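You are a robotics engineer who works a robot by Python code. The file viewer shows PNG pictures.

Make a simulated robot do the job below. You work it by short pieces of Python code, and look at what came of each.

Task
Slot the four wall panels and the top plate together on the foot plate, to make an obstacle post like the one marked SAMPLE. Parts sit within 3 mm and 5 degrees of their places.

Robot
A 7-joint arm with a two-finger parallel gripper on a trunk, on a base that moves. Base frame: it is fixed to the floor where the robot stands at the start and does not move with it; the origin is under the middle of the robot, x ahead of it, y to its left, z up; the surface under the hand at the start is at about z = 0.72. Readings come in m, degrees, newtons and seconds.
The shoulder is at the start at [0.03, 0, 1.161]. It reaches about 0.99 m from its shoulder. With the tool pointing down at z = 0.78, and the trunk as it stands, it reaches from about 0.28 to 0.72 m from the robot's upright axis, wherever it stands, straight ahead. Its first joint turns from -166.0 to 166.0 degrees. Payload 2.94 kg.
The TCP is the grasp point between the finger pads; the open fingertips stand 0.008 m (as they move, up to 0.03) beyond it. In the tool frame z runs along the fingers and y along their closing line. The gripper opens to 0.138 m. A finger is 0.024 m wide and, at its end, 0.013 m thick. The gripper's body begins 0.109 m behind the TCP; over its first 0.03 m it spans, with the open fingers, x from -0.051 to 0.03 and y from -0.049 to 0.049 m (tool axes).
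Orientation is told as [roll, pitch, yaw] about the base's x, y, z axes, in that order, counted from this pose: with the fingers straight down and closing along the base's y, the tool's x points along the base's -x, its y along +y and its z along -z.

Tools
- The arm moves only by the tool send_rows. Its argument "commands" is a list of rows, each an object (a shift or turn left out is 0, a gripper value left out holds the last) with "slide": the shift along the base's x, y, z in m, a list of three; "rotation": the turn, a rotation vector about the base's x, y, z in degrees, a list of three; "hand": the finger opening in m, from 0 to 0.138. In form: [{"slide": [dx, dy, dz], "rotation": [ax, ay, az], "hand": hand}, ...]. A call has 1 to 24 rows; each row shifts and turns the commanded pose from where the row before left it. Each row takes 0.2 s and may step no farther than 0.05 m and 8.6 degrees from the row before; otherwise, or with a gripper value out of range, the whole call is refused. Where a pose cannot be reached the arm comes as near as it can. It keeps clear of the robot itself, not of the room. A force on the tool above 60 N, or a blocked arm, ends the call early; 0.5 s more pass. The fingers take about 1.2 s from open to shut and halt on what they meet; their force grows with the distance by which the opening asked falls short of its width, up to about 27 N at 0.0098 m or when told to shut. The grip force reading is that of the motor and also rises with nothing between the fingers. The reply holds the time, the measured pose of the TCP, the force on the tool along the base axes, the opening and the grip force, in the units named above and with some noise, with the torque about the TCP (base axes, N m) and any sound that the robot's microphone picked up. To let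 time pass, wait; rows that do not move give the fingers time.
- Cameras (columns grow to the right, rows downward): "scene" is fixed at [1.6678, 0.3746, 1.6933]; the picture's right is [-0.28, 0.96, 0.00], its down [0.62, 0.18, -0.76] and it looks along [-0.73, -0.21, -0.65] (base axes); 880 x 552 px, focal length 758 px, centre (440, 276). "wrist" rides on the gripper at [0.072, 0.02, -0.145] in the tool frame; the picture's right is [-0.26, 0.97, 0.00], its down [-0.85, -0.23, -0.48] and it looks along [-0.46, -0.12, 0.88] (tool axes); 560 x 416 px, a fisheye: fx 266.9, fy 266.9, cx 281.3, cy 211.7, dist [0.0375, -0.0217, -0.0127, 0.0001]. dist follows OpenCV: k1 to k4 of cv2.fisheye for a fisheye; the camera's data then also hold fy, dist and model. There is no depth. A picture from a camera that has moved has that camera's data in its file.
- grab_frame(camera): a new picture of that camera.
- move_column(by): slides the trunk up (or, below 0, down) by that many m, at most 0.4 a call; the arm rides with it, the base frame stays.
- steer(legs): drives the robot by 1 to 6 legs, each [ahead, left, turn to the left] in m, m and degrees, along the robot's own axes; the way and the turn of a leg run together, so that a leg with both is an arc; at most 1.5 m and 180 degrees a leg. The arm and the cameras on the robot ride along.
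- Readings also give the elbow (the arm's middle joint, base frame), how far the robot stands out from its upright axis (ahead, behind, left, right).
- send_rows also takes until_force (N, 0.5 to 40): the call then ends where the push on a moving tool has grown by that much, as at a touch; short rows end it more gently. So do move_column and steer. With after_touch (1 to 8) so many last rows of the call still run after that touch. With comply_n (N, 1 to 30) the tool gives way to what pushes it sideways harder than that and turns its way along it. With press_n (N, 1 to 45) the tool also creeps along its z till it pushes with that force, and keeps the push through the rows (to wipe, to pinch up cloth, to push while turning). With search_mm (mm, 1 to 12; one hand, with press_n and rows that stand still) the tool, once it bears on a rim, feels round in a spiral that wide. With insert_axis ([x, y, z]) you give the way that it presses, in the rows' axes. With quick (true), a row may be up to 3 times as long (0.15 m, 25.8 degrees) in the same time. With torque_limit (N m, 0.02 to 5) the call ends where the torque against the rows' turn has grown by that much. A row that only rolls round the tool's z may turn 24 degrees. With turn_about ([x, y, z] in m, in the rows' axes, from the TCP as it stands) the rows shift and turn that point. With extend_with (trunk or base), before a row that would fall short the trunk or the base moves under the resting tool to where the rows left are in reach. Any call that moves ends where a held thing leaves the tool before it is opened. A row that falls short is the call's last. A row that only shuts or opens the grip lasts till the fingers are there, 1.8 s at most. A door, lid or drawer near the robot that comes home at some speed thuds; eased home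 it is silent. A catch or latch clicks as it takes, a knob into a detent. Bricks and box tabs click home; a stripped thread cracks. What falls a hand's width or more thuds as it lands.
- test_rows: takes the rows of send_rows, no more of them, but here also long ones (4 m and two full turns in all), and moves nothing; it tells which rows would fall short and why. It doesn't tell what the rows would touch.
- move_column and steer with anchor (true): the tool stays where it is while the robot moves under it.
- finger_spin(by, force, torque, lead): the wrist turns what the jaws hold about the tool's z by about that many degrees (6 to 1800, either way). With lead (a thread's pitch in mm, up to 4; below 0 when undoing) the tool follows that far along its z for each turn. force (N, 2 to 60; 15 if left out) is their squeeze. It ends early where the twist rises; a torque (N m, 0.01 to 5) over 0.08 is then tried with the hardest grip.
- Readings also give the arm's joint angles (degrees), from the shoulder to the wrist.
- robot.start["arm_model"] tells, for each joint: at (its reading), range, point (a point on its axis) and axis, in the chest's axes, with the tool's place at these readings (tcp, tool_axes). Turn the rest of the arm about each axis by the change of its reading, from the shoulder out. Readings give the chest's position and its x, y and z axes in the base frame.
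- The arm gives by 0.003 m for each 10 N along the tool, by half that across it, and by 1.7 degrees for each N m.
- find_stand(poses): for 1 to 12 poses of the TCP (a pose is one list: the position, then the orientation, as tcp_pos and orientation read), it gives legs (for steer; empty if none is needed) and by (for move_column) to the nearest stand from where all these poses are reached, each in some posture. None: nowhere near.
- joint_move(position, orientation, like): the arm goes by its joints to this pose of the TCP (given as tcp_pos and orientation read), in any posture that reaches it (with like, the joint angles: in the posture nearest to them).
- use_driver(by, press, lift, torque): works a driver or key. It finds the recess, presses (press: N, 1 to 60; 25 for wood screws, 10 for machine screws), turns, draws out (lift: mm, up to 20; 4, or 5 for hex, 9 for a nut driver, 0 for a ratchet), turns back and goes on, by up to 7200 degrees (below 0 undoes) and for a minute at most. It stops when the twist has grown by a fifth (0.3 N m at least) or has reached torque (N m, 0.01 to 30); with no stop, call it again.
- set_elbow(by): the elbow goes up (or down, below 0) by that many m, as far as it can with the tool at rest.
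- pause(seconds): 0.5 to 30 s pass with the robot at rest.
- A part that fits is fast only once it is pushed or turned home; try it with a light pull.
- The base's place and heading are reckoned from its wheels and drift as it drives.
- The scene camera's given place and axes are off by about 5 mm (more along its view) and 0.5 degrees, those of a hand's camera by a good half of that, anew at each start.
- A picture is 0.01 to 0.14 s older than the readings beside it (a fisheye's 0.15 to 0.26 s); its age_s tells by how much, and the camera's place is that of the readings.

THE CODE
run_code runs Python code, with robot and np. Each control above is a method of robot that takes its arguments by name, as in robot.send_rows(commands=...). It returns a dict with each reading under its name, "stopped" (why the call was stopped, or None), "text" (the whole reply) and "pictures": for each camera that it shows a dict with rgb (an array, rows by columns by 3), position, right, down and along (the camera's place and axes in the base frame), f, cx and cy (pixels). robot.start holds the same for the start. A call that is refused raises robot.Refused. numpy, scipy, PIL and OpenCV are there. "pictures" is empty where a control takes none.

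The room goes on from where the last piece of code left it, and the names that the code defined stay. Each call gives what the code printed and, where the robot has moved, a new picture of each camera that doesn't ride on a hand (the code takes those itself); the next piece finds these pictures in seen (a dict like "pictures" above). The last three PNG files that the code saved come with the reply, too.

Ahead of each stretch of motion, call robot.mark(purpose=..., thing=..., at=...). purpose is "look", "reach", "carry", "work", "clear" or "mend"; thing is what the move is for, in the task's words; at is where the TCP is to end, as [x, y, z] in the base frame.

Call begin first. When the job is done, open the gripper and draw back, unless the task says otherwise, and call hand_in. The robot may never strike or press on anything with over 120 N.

Request:
begin()

```text
The code runs in /workdir/runs/start0.
time: 0.0
tcp_pos: [0.3983, 0.2124, 1.0083]
orientation: [-0.1, 0.1, 0.0]
force: [-0.4, 0.2, -0.5]
moment: [0.04, 0.04, -0.01]
gripper_width: 0.138
grasp_force: 0.0
joint angles: [-31.7, 18.2, -1.8, 114.4, 0.8, 47.4, 29.4]
elbow: [0.152, 0.0761, 1.4924]
trunk travel left (down, up): [-0.382, 0.072]
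robot x, y, heading: [0.0014, 0.0002, 0.2]
stands out: [0.451, 0.283, 0.306, 0.283]
chest position: [-0.0002, -0.0, 1.1616]
chest axes: [[1.0, 0.0, 0.0], [0.0, 1.0, 0.0], [0.0, 0.0, 1.0]]
at 0 s; pictures: scene
```

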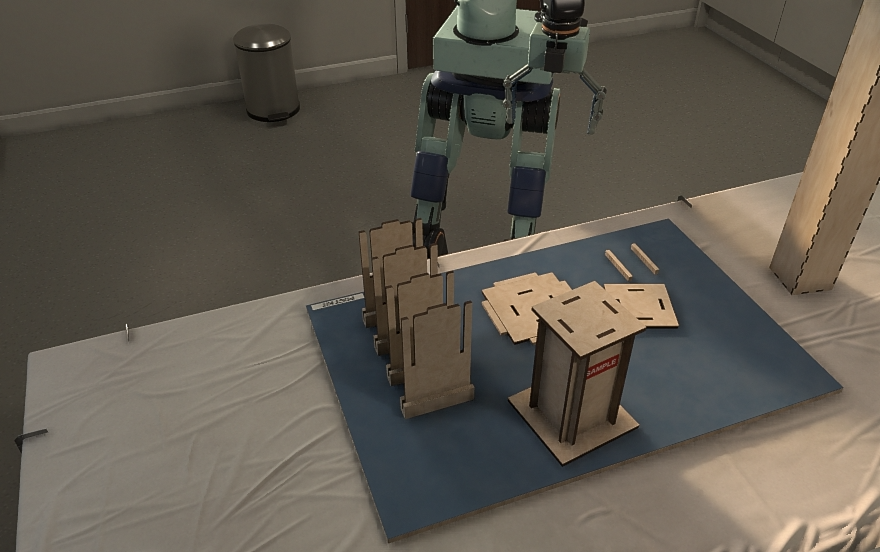

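```python
from PIL import Image
print(robot.start.keys())
print(robot.start['arm_model'])
s=robot.grab_frame(camera='scene'); w=robot.grab_frame(camera='wrist')
print(s.keys()); 
S=s['pictures']['scene']; W=w['pictures']['wrist']
for p in (S,W): print({k:v for k,v in p.items() if k!='rgb'})
Image.fromarray(S['rgb'][190:490,330:710]).resize((1520,1200),Image.LANCZOS).save('s.png')
Image.fromarray(W['rgb']).resize((1120,832),Image.LANCZOS).save('w.png')
```

```text
dict_keys(['stopped', 'text', 'time', 'tcp_pos', 'orientation', 'force', 'moment', 'gripper_width', 'grasp_force', 'joint angles', 'elbow', 'trunk travel left (down, up)', 'robot x, y, heading', 'stands out', 'chest position', 'chest axes', 'pictures', 'arm_model'])
{'at': [-31.65, 18.2, -1.83, 114.44, 0.78, 47.37, 29.39], 'range': [[-164.0, 164.0], [-84.0, 118.0], [-147.0, 147.0], [2.0, 147.0], [-164.0, 164.0], [-115.0, 115.0], [-172.0, 172.0]], 'point': [[0.03, 0.0, -0.14], [0.03, 0.0, 0.0], [0.0587, 0.0177, 0.1026], [0.154, 0.0751, 0.3313], [0.2457, 0.1273, 0.2806], [0.3983, 0.2133, 0.1194], [0.3983, 0.2133, 0.0494]], 'axis': [[0.0, 0.0, -1.0], [-0.5248, 0.8512, 0.0], [0.2659, 0.164, 0.9499], [-0.4987, 0.8667, -0.01], [0.641, 0.361, -0.6774], [-0.4907, 0.8713, 0.0001], [-0.0001, 0.0, -1.0]], 'slides': [False, False, False, False, False, False, False], 'tcp': [0.3982, 0.2133, -0.1526], 'tool_axes': [[-1.0, 0.0, 0.0001], [0.0, 1.0, 0.0], [-0.0001, 0.0, -1.0]]}
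dict_keys(['stopped', 'text', 'taken', 'pictures'])
{'position': array([1.6678, 0.3746, 1.6933]), 'right': array([-0.2819,  0.9594,  0.    ]), 'down': array([ 0.6217,  0.1827, -0.7617]), 'along': array([-0.7308, -0.2147, -0.648 ]), 'f': 758.3, 'cx': 440.0, 'cy': 276.0, 'age_s': 0.062}
{'position': array([0.3257, 0.2327, 1.1527]), 'right': array([0.2605, 0.9655, 0.0012]), 'down': array([ 0.8492, -0.2297,  0.4754]), 'along': array([ 0.4593, -0.1228, -0.8798]), 'f': 266.9, 'cx': 281.3, 'cy': 211.7, 'fy': 266.9, 'dist': array([ 0.0375, -0.0217, -0.0127,  0.0001]), 'model': 'fisheye', 'age_s': 0.191}
at 0 s; pictures: s.png, w.png
```

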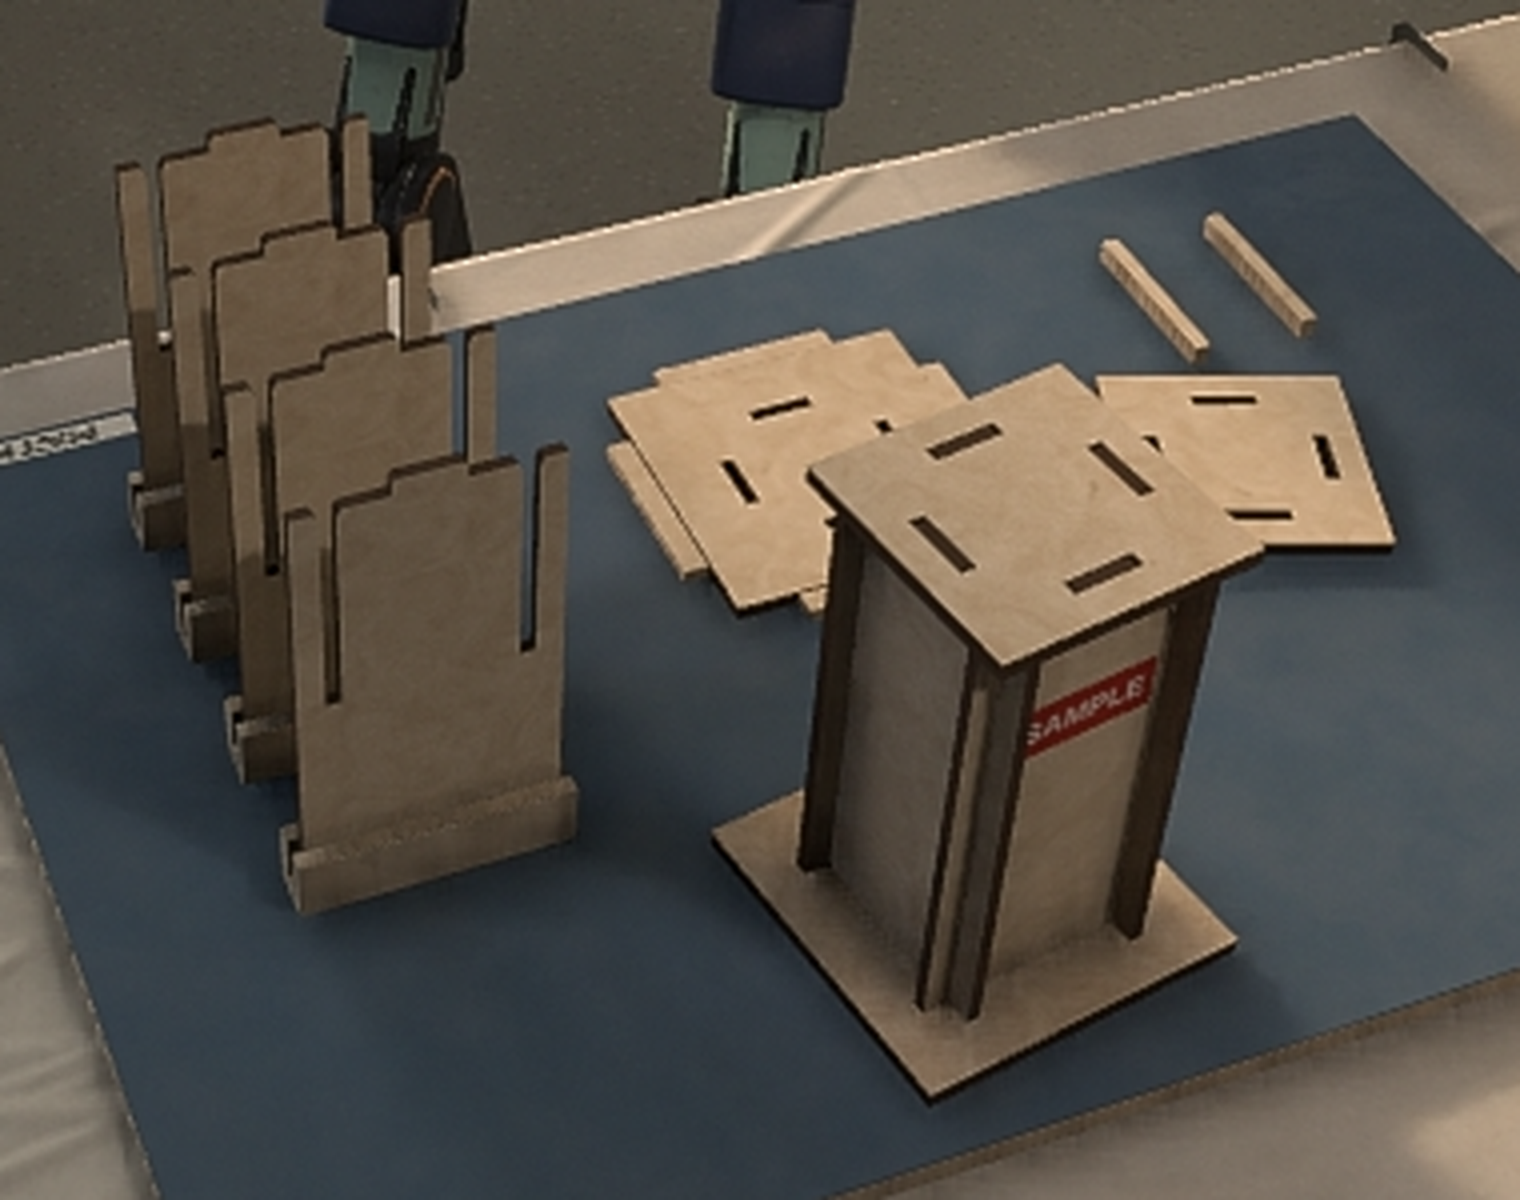

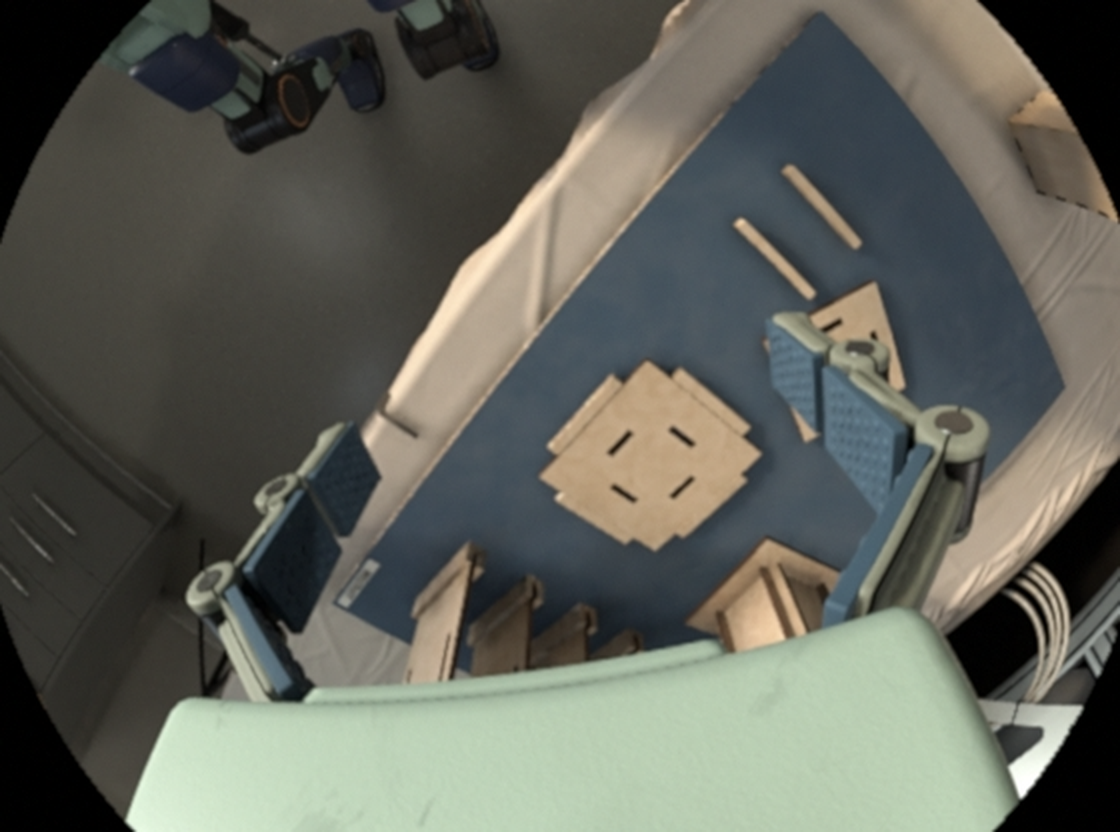

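```python
import cv2
from scipy.spatial.transform import Rotation as Rot
def grab(cam,n=1):
    ps=[robot.grab_frame(camera=cam)['pictures'][cam] for _ in range(n)]
    p=dict(ps[-1]); p['rgb']=np.mean([q['rgb'].astype(np.float32) for q in ps],0)
    for k in ('position','right','down','along'): p[k]=np.mean([q[k] for q in ps],0)
    return p
def camR(p):
    M=np.array([p['right'],p['down'],p['along']]); u,_,vt=np.linalg.svd(M); return u@vt
def proj(p,P):
    P=np.atleast_2d(np.array(P,float)); c=(P-p['position'])@camR(p).T
    if p.get('model')=='fisheye':
        r=np.hypot(c[:,0],c[:,1]); th=np.arctan2(r,c[:,2]); k=p['dist']
        td=th*(1+k[0]*th**2+k[1]*th**4+k[2]*th**6+k[3]*th**8); sc=td/np.maximum(r,1e-12)
        return np.c_[p['cx']+p['f']*c[:,0]*sc,p['cy']+p['fy']*c[:,1]*sc]
    return np.c_[p['cx']+p['f']*c[:,0]/c[:,2],p['cy']+p['f']*c[:,1]/c[:,2]]
def ray(p,uv):
    x=(uv[0]-p['cx'])/p['f']; y=(uv[1]-p['cy'])/p['f']
    if p.get('model')=='fisheye':
        td=np.hypot(x,y); th=td; k=p['dist']
        for _ in range(30): th=td/(1+k[0]*th**2+k[1]*th**4+k[2]*th**6+k[3]*th**8)
        d=np.array([np.sin(th)*x/td,np.sin(th)*y/td,np.cos(th)])
    else: d=np.array([x,y,1.]); d/=np.linalg.norm(d)
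    return camR(p).T@d
def onz(p,uv,z):
    d=ray(p,uv); return p['position']+d*(z-p['position'][2])/d[2]
def tri(obs):
    A=np.zeros((3,3));b=np.zeros(3)
    for p,uv in obs:
        d=ray(p,uv);M=np.eye(3)-np.outer(d,d);A+=M;b+=M@p['position']
    X=np.linalg.solve(A,b); return X,[np.round(proj(p,X)[0]-uv,1) for p,uv in obs]
def crop(p,x0,y0,x1,y1,sc,name,gain=1.0,gam=1.0,grid=10,lines=None,pts=None):
    im=np.clip(255*(np.clip(p['rgb'][y0:y1,x0:x1]*gain/255,0,1))**gam,0,255).astype(np.uint8)
    im=cv2.resize(im,None,fx=sc,fy=sc,interpolation=cv2.INTER_CUBIC)
    T=lambda uv:(int(round((uv[0]-x0+.5)*sc*16-8)),int(round((uv[1]-y0+.5)*sc*16-8)))
    if grid:
        for x in range((x0//grid+1)*grid,x1,grid):
            X=int((x-x0+.5)*sc); cv2.line(im,(X,0),(X,8),(255,255,0),1); cv2.putText(im,str(x),(X-12,20),0,0.4,(255,255,0),1)
            for y in range((y0//grid+1)*grid,y1,grid): cv2.circle(im,(X,int((y-y0+.5)*sc)),1,(255,255,0),-1)
        for y in range((y0//grid+1)*grid,y1,grid):
            Y=int((y-y0+.5)*sc); cv2.line(im,(0,Y),(8,Y),(255,255,0),1); cv2.putText(im,str(y),(10,Y+4),0,0.4,(255,255,0),1)
    for L in (lines or []):
        L=np.array(L); Q=np.vstack([np.linspace(L[i],L[i+1],6) for i in range(len(L)-1)])
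        uv=proj(p,Q)
        for a,b in zip(uv[:-1],uv[1:]):
            if np.abs(np.r_[a,b]).max()<3000: cv2.line(im,T(a),T(b),(0,255,0),1,cv2.LINE_AA,4)
    for q in (pts if pts is not None else []): cv2.circle(im,T(q),24,(255,0,0),-1,cv2.LINE_AA,4)
    Image.fromarray(im).save(name)
np.set_printoptions(precision=4,suppress=True,linewidth=150)
S0=grab('scene',16); W0=grab('wrist',16)
crop(S0,350,210,490,425,7,'a.png',gain=1.5)
crop(S0,470,235,690,365,7,'b.png',gain=1.1)
crop(W0,250,70,470,300,6,'c.png',gain=1.1)
```

```text
at 0 s; pictures: a.png, b.png, c.png
```

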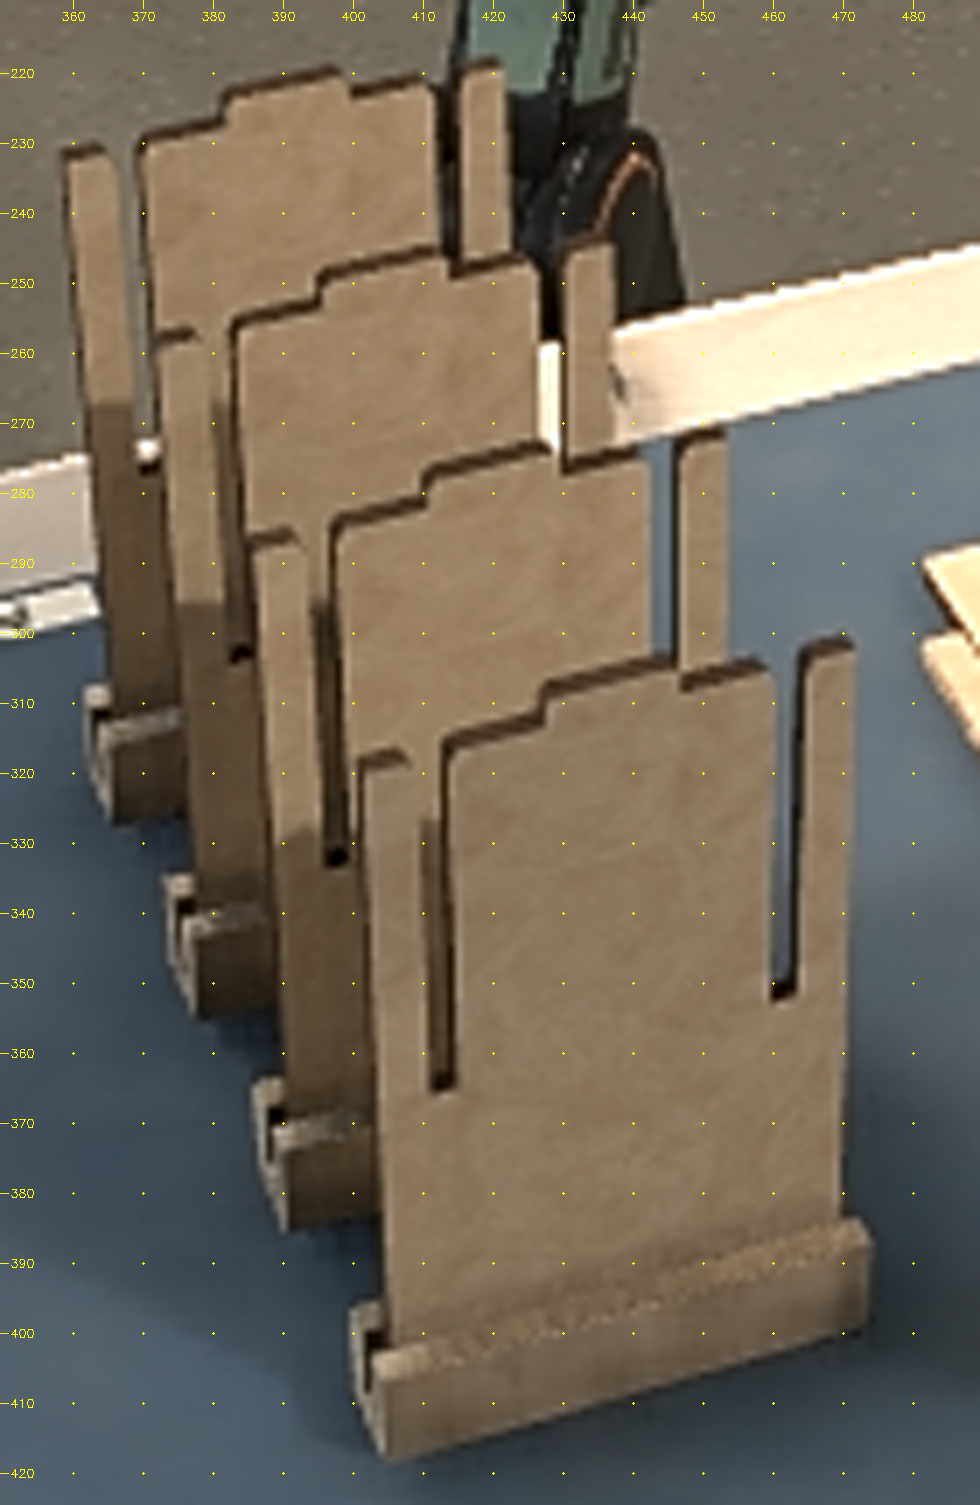

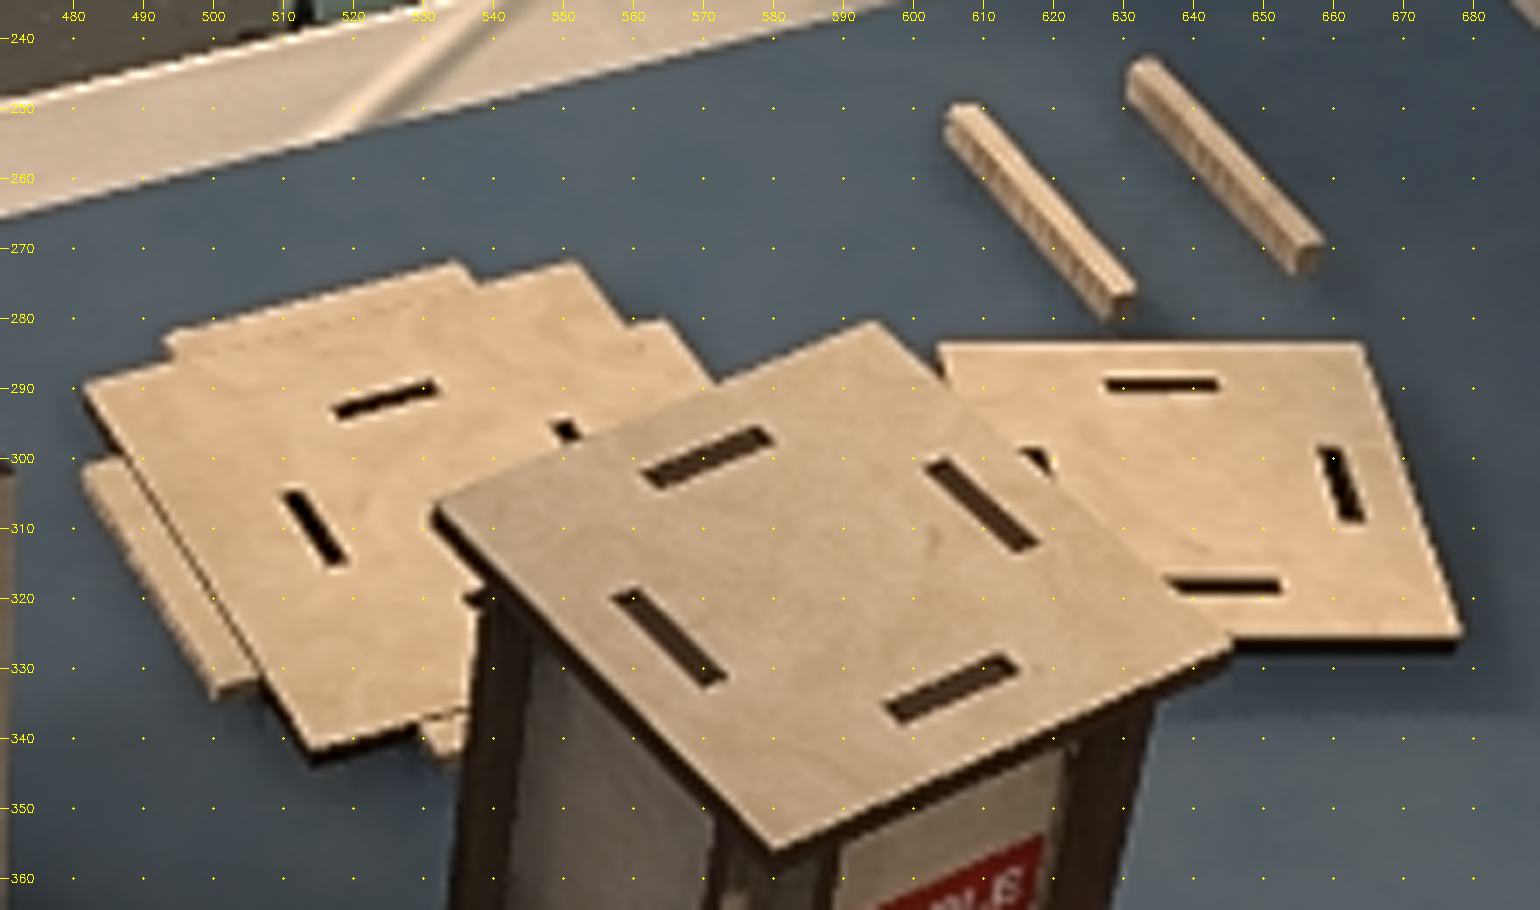

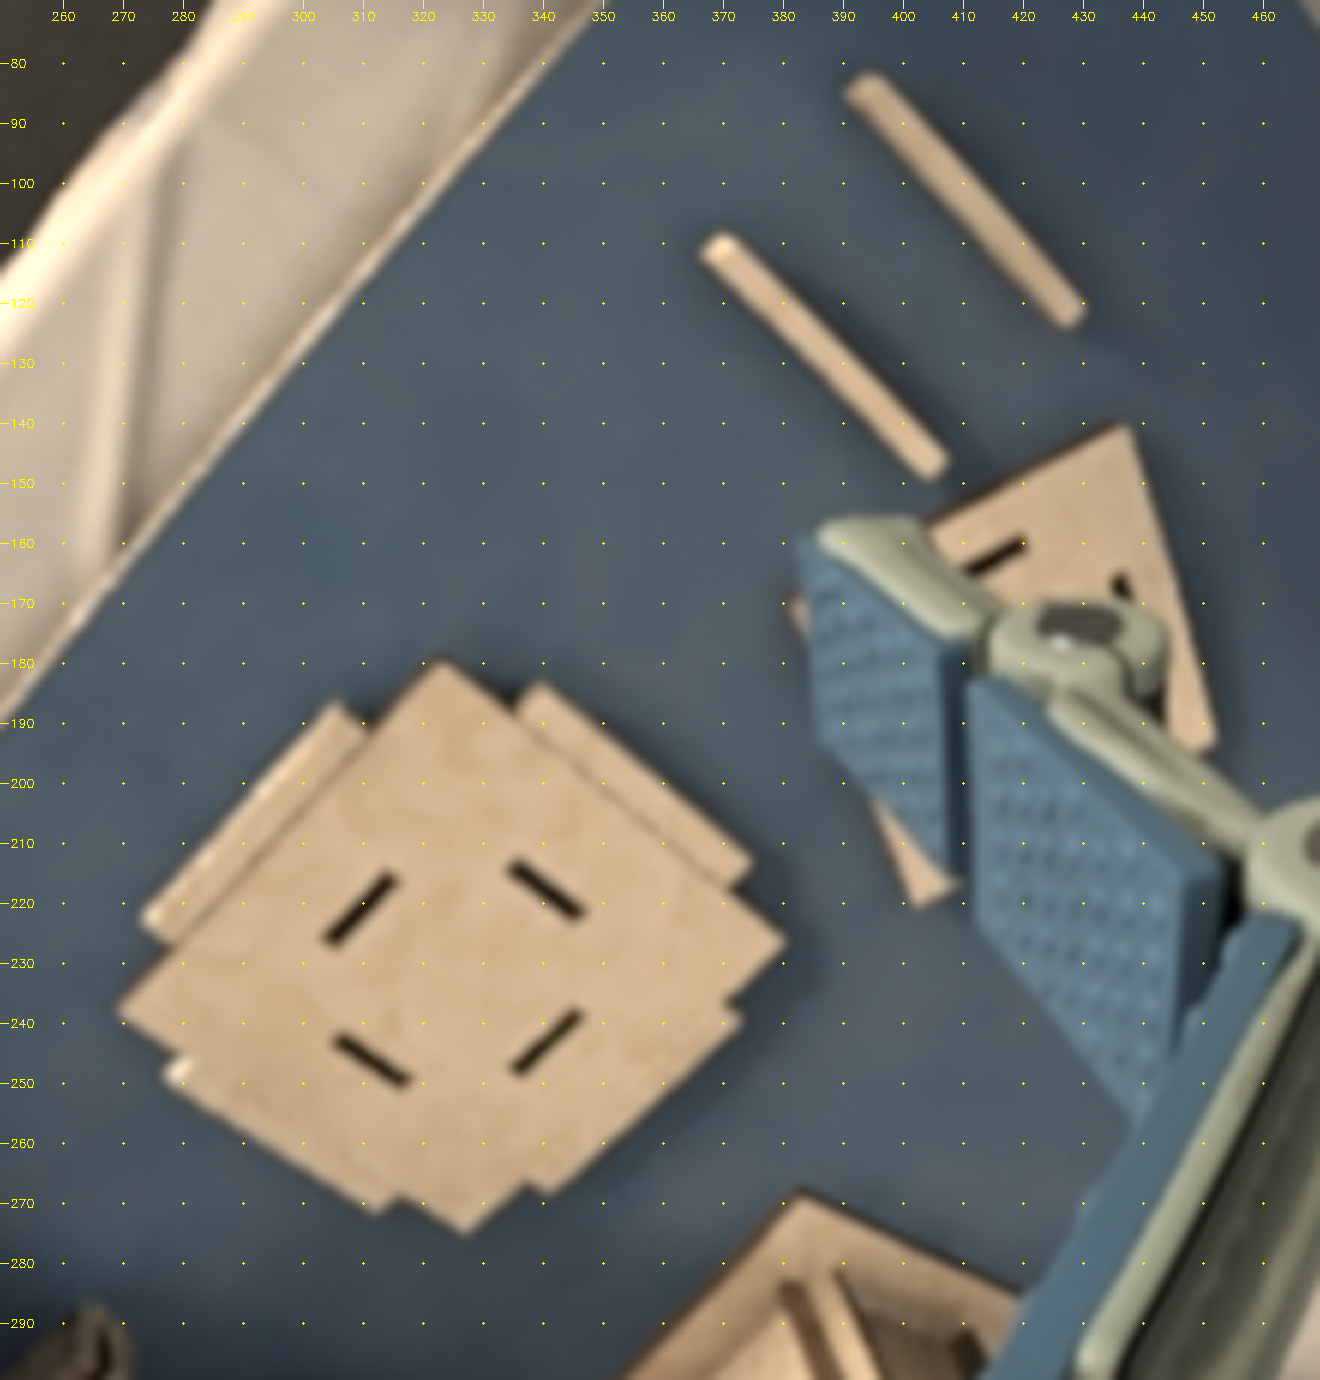

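```python
pairs={'f1':((481.3,289.5),(268.8,238)),'f2':((552,272),(323,179.5)),'f4':((514,341.7),(327,275.5)),
'slotN':((524.7,291.6),(309.5,221)),'slotR':((514.5,310),(311.5,246.3)),
't1':((664,283.5),(437.3,140.3)),'t2':((678.5,325.3),(452.5,193.5)),'t0':((603.3,283.5),(380,169)),
'samp':((508,398),(343,311)),'matL':((668.5,219),(410,5.5)),'matFL':((843,387),(532,193)),'matR':((306,308),(166,301))}
for k,(a,b) in pairs.items(): print(k,*tri([(S0,a),(W0,b)]))
crop(S0,495,270,660,475,7,'a.png',gain=1.6,gam=0.8)
crop(W0,180,255,430,355,6,'c.png',gain=1.3,gam=0.8)
```

```text
f1 [0.5954 0.139  0.7289] [array([-1.7, -0.6]), array([ 1.7, -0.6])]
f2 [0.5052 0.2613 0.7279] [array([-1.2, -0.1]), array([ 1.3, -0.5])]
f4 [0.719  0.2301 0.7317] [array([-1.5, -0.3]), array([ 1.2, -0.4])]
slotN [0.5789 0.2213 0.7292] [array([-1.3, -0.3]), array([ 1.3, -0.4])]
slotR [0.6358 0.2133 0.7298] [array([-1.4, -0.3]), array([ 1.3, -0.4])]
t1 [0.4798 0.4785 0.7295] [array([ 0.1, -0. ]), array([-0.1,  0. ])]
t2 [0.5941 0.5112 0.7322] [array([ 0.1, -0. ]), array([-0.1,  0. ])]
t0 [0.5109 0.3637 0.727 ] [array([-0.9,  0.1]), array([ 0.9, -0.3])]
samp [0.8487 0.2488 0.7312] [array([-1.1, -0.2]), array([ 0.7, -0.2])]
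matL [0.2381 0.4755 0.7144] [array([ 0.2, -0.1]), array([-0.2,  0.1])]
matFL [0.6602 0.7862 0.7254] [array([ 0.7, -0.4]), array([-0.4,  0.1])]
matR [ 0.7241 -0.1719  0.7171] [array([-2.1, -2. ]), array([ 1.9, -0.8])]
at 0 s; pictures: a.png, c.png
```

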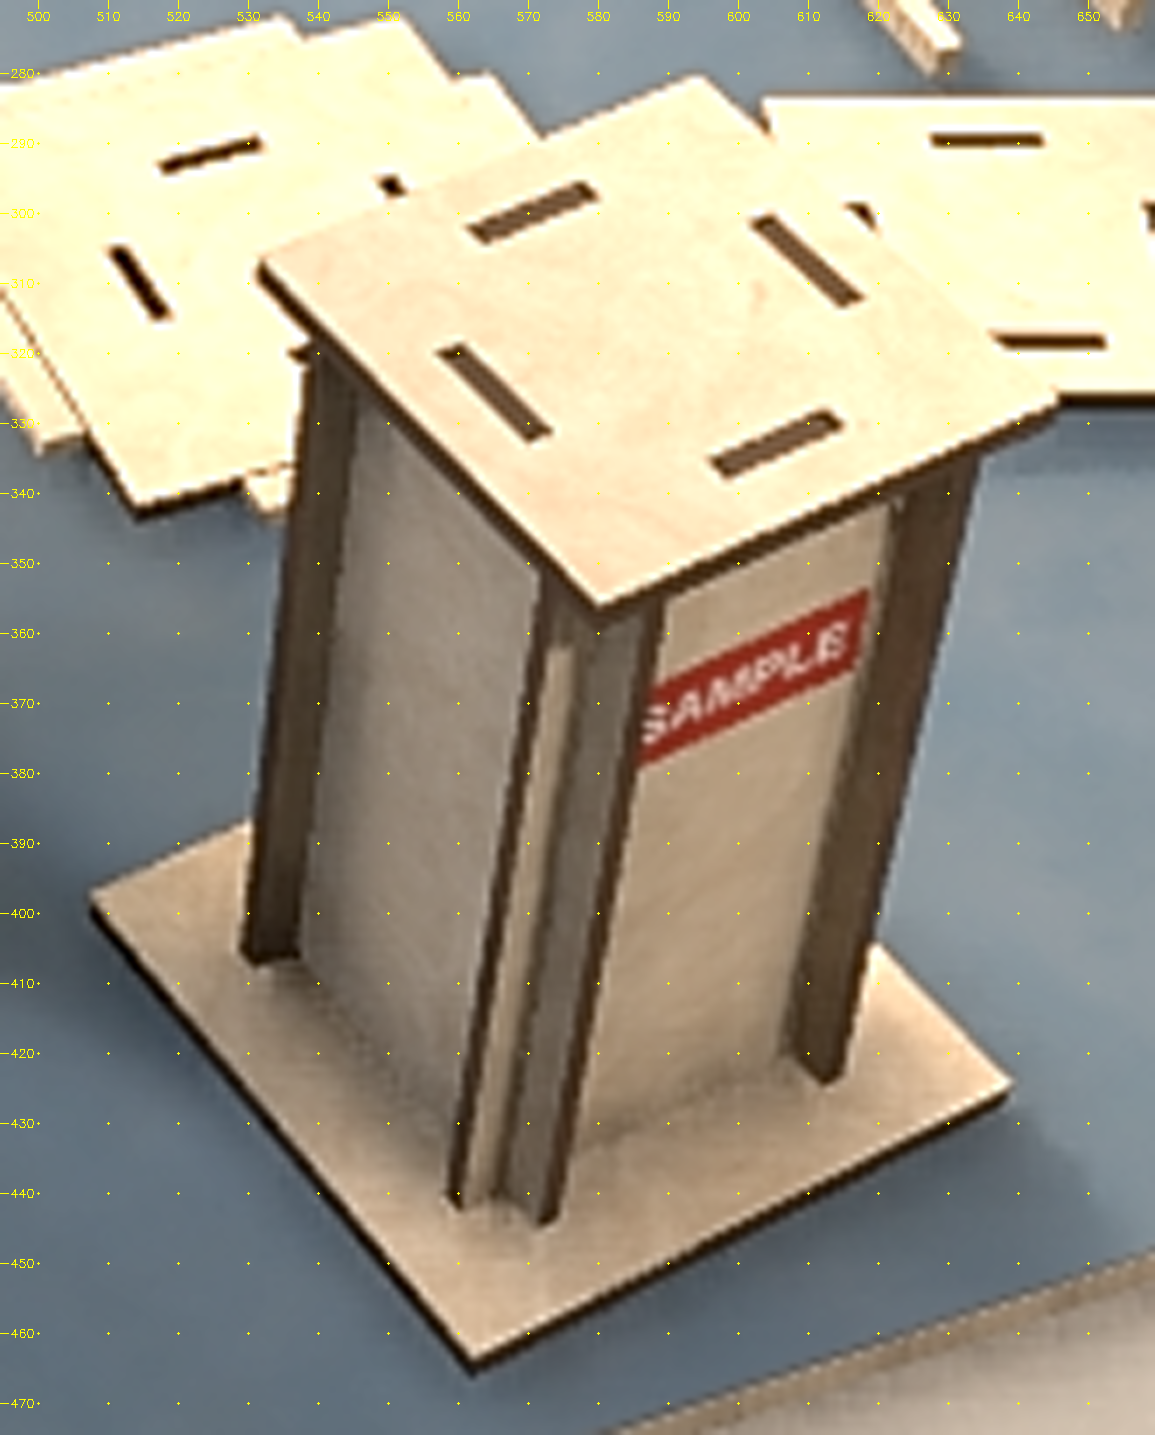

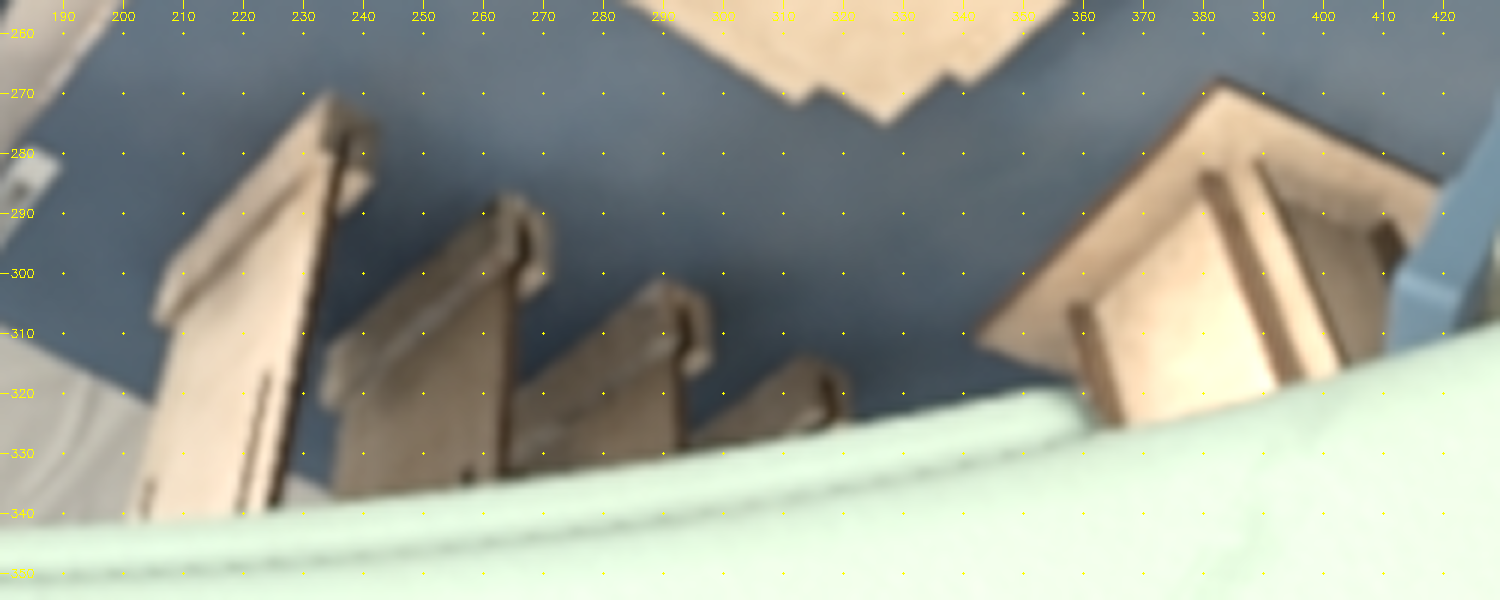

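```python
zm=0.722
a=np.radians(36.3); U=np.array([np.cos(a),np.sin(a),0]); V=np.array([-np.sin(a),np.cos(a),0]); Z=np.array([0,0,1.])
def m(P): return np.array([P@U,P@V,P[2]])
for k,uv in {'rack4 L':(405,418.5),'rack4 R':(474,399.5),'rack3 L':(391,385.5),'rack2 L':(378,355),'rack1 L':(366,327.5),'matR':(306,308),'matL':(668.5,219),'matFL':(843,387),'matFR':(388,541),
 'bat1':(628.5,280.5),'bat1b':(605,254),'bat2':(654.5,274),'bat2b':(630.5,248)}.items():
    P=onz(S0,uv,zm); print(k,P,m(P))
for k,uv in {'f1':(481.3,289.5),'f2':(552,272),'f4':(514,341.7),'slotN':(524.7,291.6),'slotR':(514.5,310),'sN0':(517.3,293.5),'sN1':(532,289.8),'sf1':(507.5,397.5),'sf2':(562,463),'sf3':(639.5,424),'t0':(603.3,283.5),'t1':(664,283.5),'t2':(678.5,325.3)}.items():
    P=onz(S0,uv,zm+.006); print(k,P,m(P))
def onplane(p,uv,P0,n):
    d=ray(p,uv); return p['position']+d*((P0-p['position'])@n)/(d@n)
P0=onz(S0,(405,418.5),zm)
print('rack top',m(onplane(S0,(404,407),P0,U)))
for k,uv in {'TL':(401.5,319.5),'TR':(471.7,302.5),'tabL':(427.5,309.5),'tabR':(446.5,305),'shL':(427.5,313),'slotLb':(412.7,365.5),'slotRb':(461.5,352.3),'botL':(405,402),'botR':(469.3,383)}.items():
    print(k,m(onplane(S0,uv,P0-0.009*U,U)))
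for z in (0.90,0.91,0.92,0.93):
    c=[onz(S0,uv,z) for uv in [(531.5,306.5),(594,280),(646,326.3),(580,356)]]
    print(z,[round(np.linalg.norm(c[i]-c[i-1]),4) for i in range(4)],np.mean(c,0))
print((onz(S0,(507.5,397.5),zm+.006)+onz(S0,(639.5,424),zm+.006))/2)
```

```text
rack4 L [0.93   0.0988 0.722 ] [ 0.808 -0.471  0.722]
rack4 R [0.8599 0.196  0.722 ] [ 0.809  -0.3511  0.722 ]
rack3 L [0.8697 0.0538 0.722 ] [ 0.7328 -0.4715  0.722 ]
rack2 L [0.8092 0.0085 0.722 ] [ 0.6572 -0.4722  0.722 ]
rack1 L [ 0.7502 -0.0362  0.722 ] [ 0.5831 -0.4733  0.722 ]
matR [ 0.7328 -0.1632  0.722 ] [ 0.494  -0.5653  0.722 ]
matL [0.2497 0.4744 0.722 ] [0.482  0.2345 0.722 ]
matFL [0.658  0.7863 0.722 ] [0.9958 0.2442 0.722 ]
matFR [1.1427 0.1444 0.722 ] [ 1.0064 -0.5601  0.722 ]
bat1 [0.4811 0.4116 0.722 ] [0.6314 0.0469 0.722 ]
bat1b [0.4105 0.3572 0.722 ] [0.5423 0.0448 0.722 ]
bat2 [0.4466 0.4591 0.722 ] [0.6317 0.1056 0.722 ]
bat2b [0.3757 0.4053 0.722 ] [0.5427 0.1042 0.722 ]
f1 [0.5952 0.1423 0.728 ] [ 0.5639 -0.2377  0.728 ]
f2 [0.505  0.2637 0.728 ] [ 0.5631 -0.0864  0.728 ]
f4 [0.7154 0.2323 0.728 ] [ 0.7141 -0.2363  0.728 ]
slotN [0.5776 0.2236 0.728 ] [ 0.5979 -0.1617  0.728 ]
slotR [0.6339 0.2157 0.728 ] [ 0.6386 -0.2014  0.728 ]
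sN0 [0.587  0.2112 0.728 ] [ 0.5981 -0.1773  0.728 ]
sN1 [0.5686 0.2361 0.728 ] [ 0.598  -0.1463  0.728 ]
sf1 [0.8451 0.2492 0.728 ] [ 0.8286 -0.2995  0.728 ]
sf2 [0.9485 0.3569 0.728 ] [ 0.9757 -0.2738  0.728 ]
sf3 [0.8394 0.4635 0.728 ] [ 0.9509 -0.1234  0.728 ]
t0 [0.5113 0.3653 0.728 ] [ 0.6284 -0.0083  0.728 ]
t1 [0.4781 0.4784 0.728 ] [0.6685 0.1026 0.728 ]
t2 [0.5897 0.5115 0.728 ] [0.778  0.0632 0.728 ]
rack top [ 0.808  -0.4717  0.751 ]
TL [ 0.799  -0.4667  0.9338]
TR [ 0.799  -0.3573  0.9331]
tabL [ 0.799  -0.4268  0.9409]
tabR [ 0.799  -0.3973  0.9405]
shL [ 0.799  -0.4269  0.9339]
slotLb [ 0.799  -0.4522  0.8312]
slotRb [ 0.799  -0.3716  0.8319]
botL [ 0.799  -0.4671  0.7513]
botR [ 0.799  -0.3563  0.7542]
0.9 [np.float64(0.1208), np.float64(0.1232), np.float64(0.1228), np.float64(0.1236)] [0.8    0.3536 0.9   ]
0.91 [np.float64(0.1192), np.float64(0.1216), np.float64(0.1213), np.float64(0.122)] [0.811  0.3538 0.91  ]
0.92 [np.float64(0.1177), np.float64(0.1201), np.float64(0.1197), np.float64(0.1205)] [0.8219 0.3541 0.92  ]
0.93 [np.float64(0.1162), np.float64(0.1185), np.float64(0.1182), np.float64(0.1189)] [0.8329 0.3544 0.93  ]
[0.8423 0.3563 0.728 ]
at 0 s; pictures: none, as the robot has not moved
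```

```python
for uv in [(30,352),(200,313),(350,277),(480,247),(600,219),(800,172)]: print(m(onz(S0,uv,0.71)))
for uv in [(192,197),(232,132),(275,85),(330,20)]: print('w',m(onz(W0,uv,0.71)))
ps=[robot.grab_frame(camera='wrist')['pictures']['wrist'] for _ in range(5)]
for p in ps: print(p['position'],p['right'],p['along'])
AM=robot.start['arm_model']; Q0=np.array(AM['at']); RNG=np.array(AM['range']); PT=np.array(AM['point']); AX=np.array(AM['axis']); AX/=np.linalg.norm(AX,axis=1)[:,None]
R0=np.diag([-1.,1,-1])
def fk(q,full=False):
    R=np.eye(3);t=np.zeros(3);pts=[]
    for i in range(7):
        pts.append(R@PT[i]+t)
        Ri=cv2.Rodrigues(AX[i]*np.radians(q[i]-Q0[i]))[0]
        t=R@(PT[i]-Ri@PT[i])+t; R=R@Ri
    p=R@np.array(AM['tcp'])+t
    return (p,R@R0,np.array(pts)) if full else (p,R@R0)
def rpy(R): return Rot.from_matrix(R@R0.T).as_euler('xyz',degrees=True)
def Rof(o): return Rot.from_euler('xyz',o,degrees=True).as_matrix()@R0
def Rxz(x,z):
    x=np.array(x,float);z=np.array(z,float);z/=np.linalg.norm(z);x=x-z*(x@z);x/=np.linalg.norm(x);return np.c_[x,np.cross(z,x),z]
def b(u,v,z): return u*U+v*V+z*Z
poses={'A4':(b(.799,-.412,.93),Rxz(V,-Z)),'A4up':(b(.799,-.412,.98),Rxz(V,-Z)),'Afar':(b(.679,-.162,.925),Rxz(V,-Z)),
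'B1':(b(.574,-.487,.81),Rxz(Z,V)),'B2':(b(.649,-.487,.81),Rxz(Z,V)),'B2pre':(b(.649,-.53,.81),Rxz(Z,V)),
'BpL':(b(.564,-.122,.855),Rxz(-Z,U)),'BpR':(b(.564,-.202,.855),Rxz(-Z,U)),'BpRup':(b(.564,-.202,1.08),Rxz(-Z,U)),
'top':(b(.703,.027,.735),Rxz(-U,-Z))}
def fs(keys):
    r=robot.find_stand(poses=[list(map(float,np.r_[poses[k][0],rpy(poses[k][1])])) for k in keys]); print(r['text'])
fs(list(poses)); fs(list(poses)[:-1])
Image.fromarray(S0['rgb'][0:260,390:640].astype(np.uint8)).resize((1000,1040),Image.LANCZOS).save('a.png')
```

```text
[ 0.4265 -1.0532  0.71  ]
[ 0.4261 -0.7554  0.71  ]
[ 0.4209 -0.4616  0.71  ]
[ 0.4197 -0.1808  0.71  ]
[0.4174 0.1045 0.71  ]
[0.412  0.6465 0.71  ]
w [ 0.398  -0.2726  0.71  ]
w [ 0.3905 -0.1247  0.71  ]
w [ 0.3995 -0.0195  0.71  ]
w [0.3977 0.1202 0.71  ]
[0.3257 0.2327 1.1527] [0.2605 0.9655 0.0012] [ 0.4593 -0.1228 -0.8798]
[0.3257 0.2327 1.1527] [0.2605 0.9655 0.0012] [ 0.4593 -0.1228 -0.8798]
[0.3257 0.2327 1.1527] [0.2605 0.9655 0.0012] [ 0.4593 -0.1228 -0.8798]
[0.3257 0.2327 1.1527] [0.2605 0.9655 0.0012] [ 0.4593 -0.1228 -0.8798]
[0.3257 0.2327 1.1527] [0.2605 0.9655 0.0012] [ 0.4593 -0.1228 -0.8798]
code5:27: UserWarning: Gimbal lock detected. Setting third angle to zero since it is not possible to uniquely determine all angles.
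  fs(list(poses)); fs(list(poses)[:-1])
legs: None
by: None
legs: None
by: None
at 0 s; pictures: scene, a.png
```

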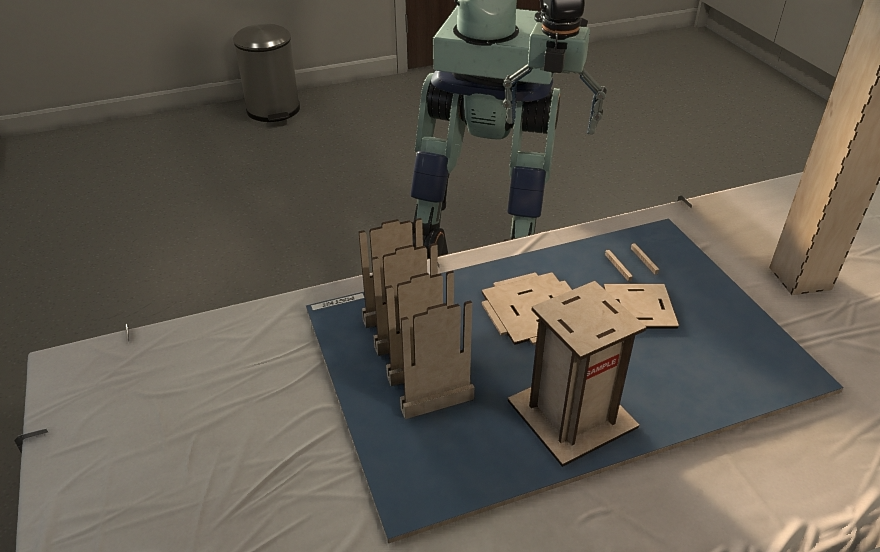

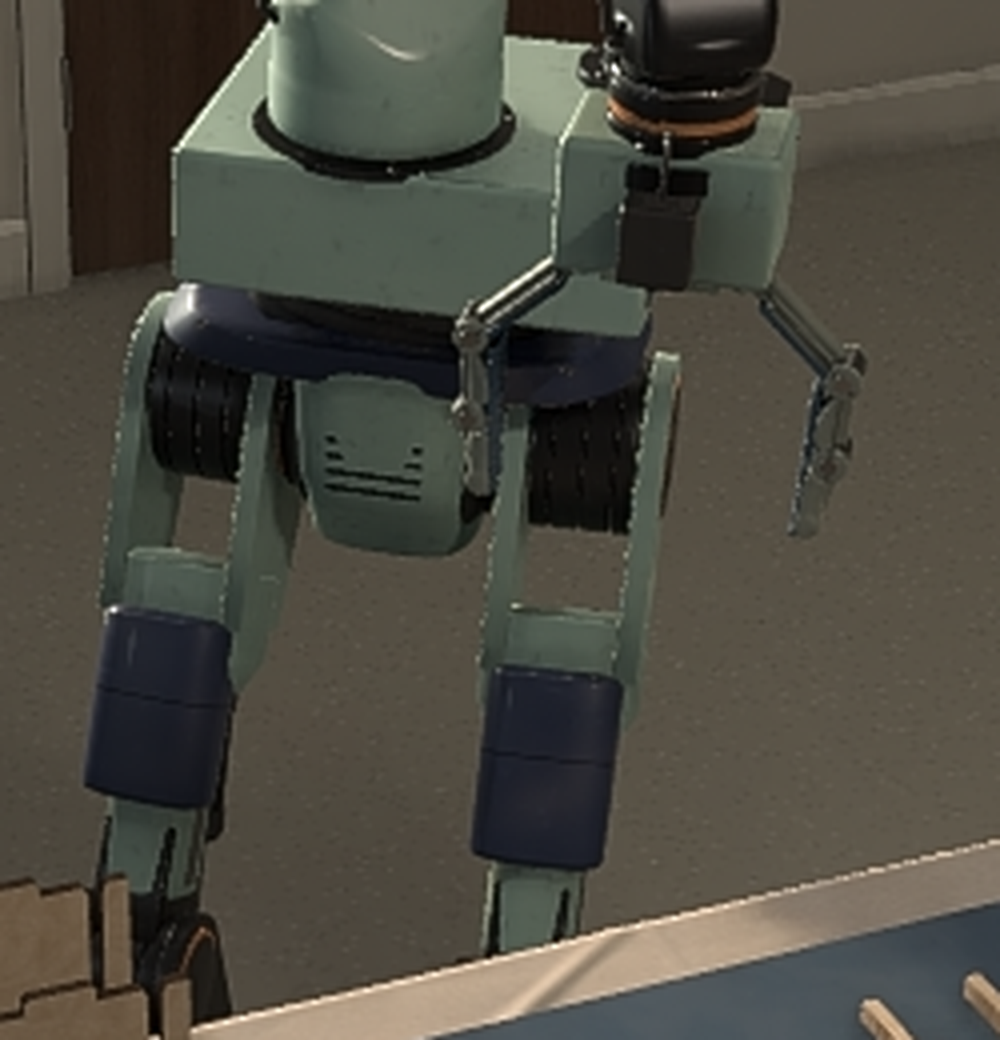

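```python
import warnings; warnings.filterwarnings('ignore')
def fs(keys):
    r=robot.find_stand(poses=[list(map(float,np.r_[poses[k][0],rpy(poses[k][1])])) for k in keys]); print(keys,r['legs'],r['by'])
for ks in (['A4'],['A4','A4up','Afar'],['B1'],['B2','B2pre'],['BpL','BpR','BpRup'],['B1','B2','B2pre','BpL','BpR','BpRup'],['top'],['A4','A4up','Afar','B1','B2']): fs(ks)
from scipy.optimize import least_squares
def ik(p,R,stand,q0):
    su,sv,h,cz=stand; C=b(su,sv,cz); Rb=Rot.from_euler('z',h,degrees=True).as_matrix()
    pl=Rb.T@(p-C); Rl=Rb.T@R; mid=RNG.mean(1); half=(RNG[:,1]-RNG[:,0])/2
    def f(q):
        pp,RR=fk(q); return np.r_[(pp-pl)*100,cv2.Rodrigues(RR@Rl.T)[0].ravel()*30,0.05*((q-mid)/half)**3,0.0002*q[2]]
    s=least_squares(f,np.clip(q0,RNG[:,0]+1,RNG[:,1]-1),bounds=(RNG[:,0],RNG[:,1]),max_nfev=60); return s.x,np.linalg.norm(s.fun[:6])
seeds={'A':[0,60,0,40,0,70,0],'B':[30,70,0,60,-80,90,0],'Bp':[-50,40,0,120,50,-70,-30],'t':[-40,60,0,60,0,60,0]}
for st in [(0.1,-0.5,36.3,1.161),(0.1,-0.55,36.3,1.10),(0.1,-0.42,36.3,1.08)]:
    print(st)
    for k,(p,R) in poses.items():
        q,e=ik(p,R,st,np.array(seeds['Bp' if k[:2]=='Bp' else k[0]],float)); print('  ',k,q.round(0),round(e,3))
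```

```text
['A4'] None None
['A4', 'A4up', 'Afar'] None None
['B1'] [[0.375, -0.375, 0.0]] -0.1
['B2', 'B2pre'] [[0.525, -0.6, 0.0]] -0.3
['BpL', 'BpR', 'BpRup'] [] 0.0
['B1', 'B2', 'B2pre', 'BpL', 'BpR', 'BpRup'] [[0.375, -0.375, 0.0]] -0.3
['top'] [[0.075, 0.0, 0.0]] -0.1
['A4', 'A4up', 'Afar', 'B1', 'B2'] None None
(0.1, -0.5, 36.3, 1.161)
   A4 [-21.  67. -36.  48.  35.  73.  84.] 0.0
   A4up [-21.  64. -38.  46.  34.  78.  85.] 0.0
   Afar [-42.  58. -22.  61.  20.  64. 111.] 0.0
   B1 [42. 92. 18. 69. 44. 90. 25.] 0.0
   B2 [33. 99. 13. 47. 54. 99. 35.] 0.0
   B2pre [ 36. 103.  15.  37.  51. 105.  40.] 0.0
   BpL [-64.  78.   3.  99.  64. -92.  -4.] 0.0
   BpR [-62.  77.  -0. 111.  62. -94.   8.] 0.0
   BpRup [-60.  39.   2. 133.  61. -87.  -8.] 0.0
   top [-44.  97. -15.  11.  16.  65.  41.] 6.049
(0.1, -0.55, 36.3, 1.1)
   A4 [-24.  66. -38.  40.  35.  82.  90.] 0.0
   A4up [-21.  64. -36.  33.  32.  88.  93.] 0.0
   Afar [-44.  60. -22.  47.  19.  76. 118.] 0.0
   B1 [42. 82. 22. 85. 47. 83. 24.] 0.0
   B2 [39. 89. 29. 67. 43. 85. 37.] 0.0
   B2pre [39. 89. 23. 61. 46. 92. 37.] 0.0
   BpL [-64.  70.   6.  98.  65. -90. -13.] 0.0
   BpR [-62.  68.   3. 112.  63. -93.  -2.] 0.0
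   BpRup [-64.  31.   2. 126.  66. -81. -21.] 0.0
   top [-47.  92. -19.  11.  19.  68.  43.] 7.875
(0.1, -0.42, 36.3, 1.08)
   A4 [-16.  62. -42.  46.  37.  82.  77.] 0.0
   A4up [-13.  59. -36.  40.  31.  87.  80.] 0.0
   Afar [-41.  47. -28.  71.  22.  67. 102.] 0.0
   B1 [48. 83. 17. 70. 42. 99. 31.] 0.0
   B2 [ 41.  91.  18.  48.  47. 105.  42.] 0.0
   B2pre [ 47.  99.  34.  34.  32. 109.  52.] 0.001
   BpL [-60.  64.   2. 121.  61. -94.   4.] 0.0
   BpR [-57.  65.  -3. 132.  56. -97.  16.] 0.0
   BpRup [-60.  19.  -7. 146.  55. -79. -11.] 0.0
   top [-40.  91. -17.  11.  17.  77.  36.] 1.274
at 0 s; pictures: scene
```

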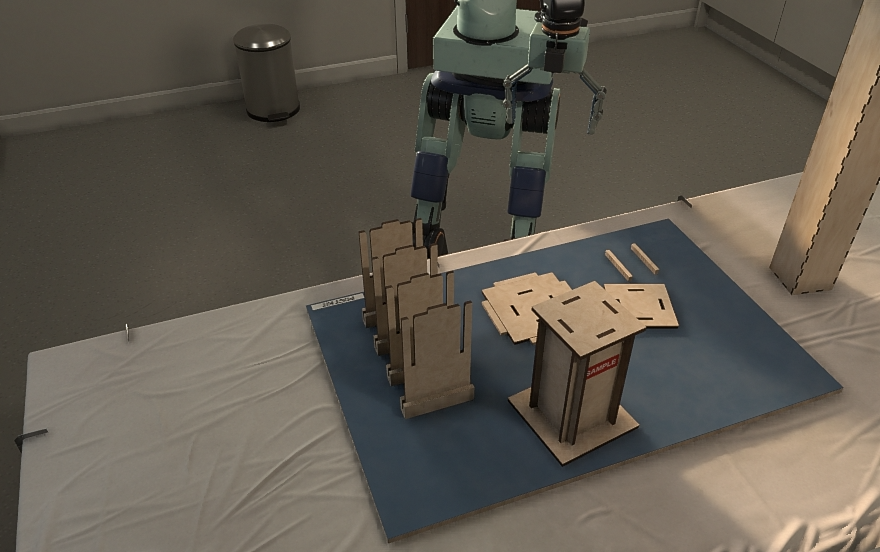

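```python
def relpose(p,R,st):
    Rb=Rot.from_euler('z',st[2],degrees=True).as_matrix(); return Rb.T@(p-b(st[0],st[1],0)),Rb.T@R
def rows_of(seq,p,R):
    out=[]
    for s in seq:
        r={'slide':[float(x) for x in s[0]-p],'rotation':[float(x) for x in Rot.from_matrix(s[1]@R.T).as_rotvec(degrees=True)]}
        if len(s)>2 and s[2] is not None: r['hand']=float(s[2])
        out.append(r); p,R=s[0],s[1]
    return out
p0=np.array(robot.start['tcp_pos']);Rs=Rof(robot.start['orientation'])
for st in [(0.10,-0.52,36.3),(0.085,-0.52,36.3)]:
    seq=[(b(.724,-.412,1.0),Rxz(V,-Z)),poses['A4'],poses['A4up'],(b(.799,-.412,1.0),Rxz(V,-Z)),poses['Afar'],(b(.679,-.162,1.02),Rxz(V,-Z)),(b(.6,-.45,1.03),Rxz(V+Z,V-Z)),(b(.574,-.56,.85),Rxz(Z,V)),poses['B1'],poses['B2pre'],poses['B2'],(b(.649,-.487,1.0),Rxz(Z,V)),
      (b(.70,-.35,1.1),Rxz(V-U,V+U)),poses['BpRup'],poses['BpR'],poses['BpL']]
    r=robot.test_rows(commands=rows_of([relpose(*s,st) for s in seq],p0,Rs)); print(r['text'])
for uv in [(125,76),(185,55),(215,38),(245,33)]: print(onz(W0,uv,0.03))
```

```text
every row is in reach
every row is in reach
[ 0.0728 -0.4136  0.03  ]
[ 0.1047 -0.1147  0.03  ]
[0.0822 0.0258 0.03  ]
[0.1025 0.1463 0.03  ]
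at 0 s; pictures: scene
```

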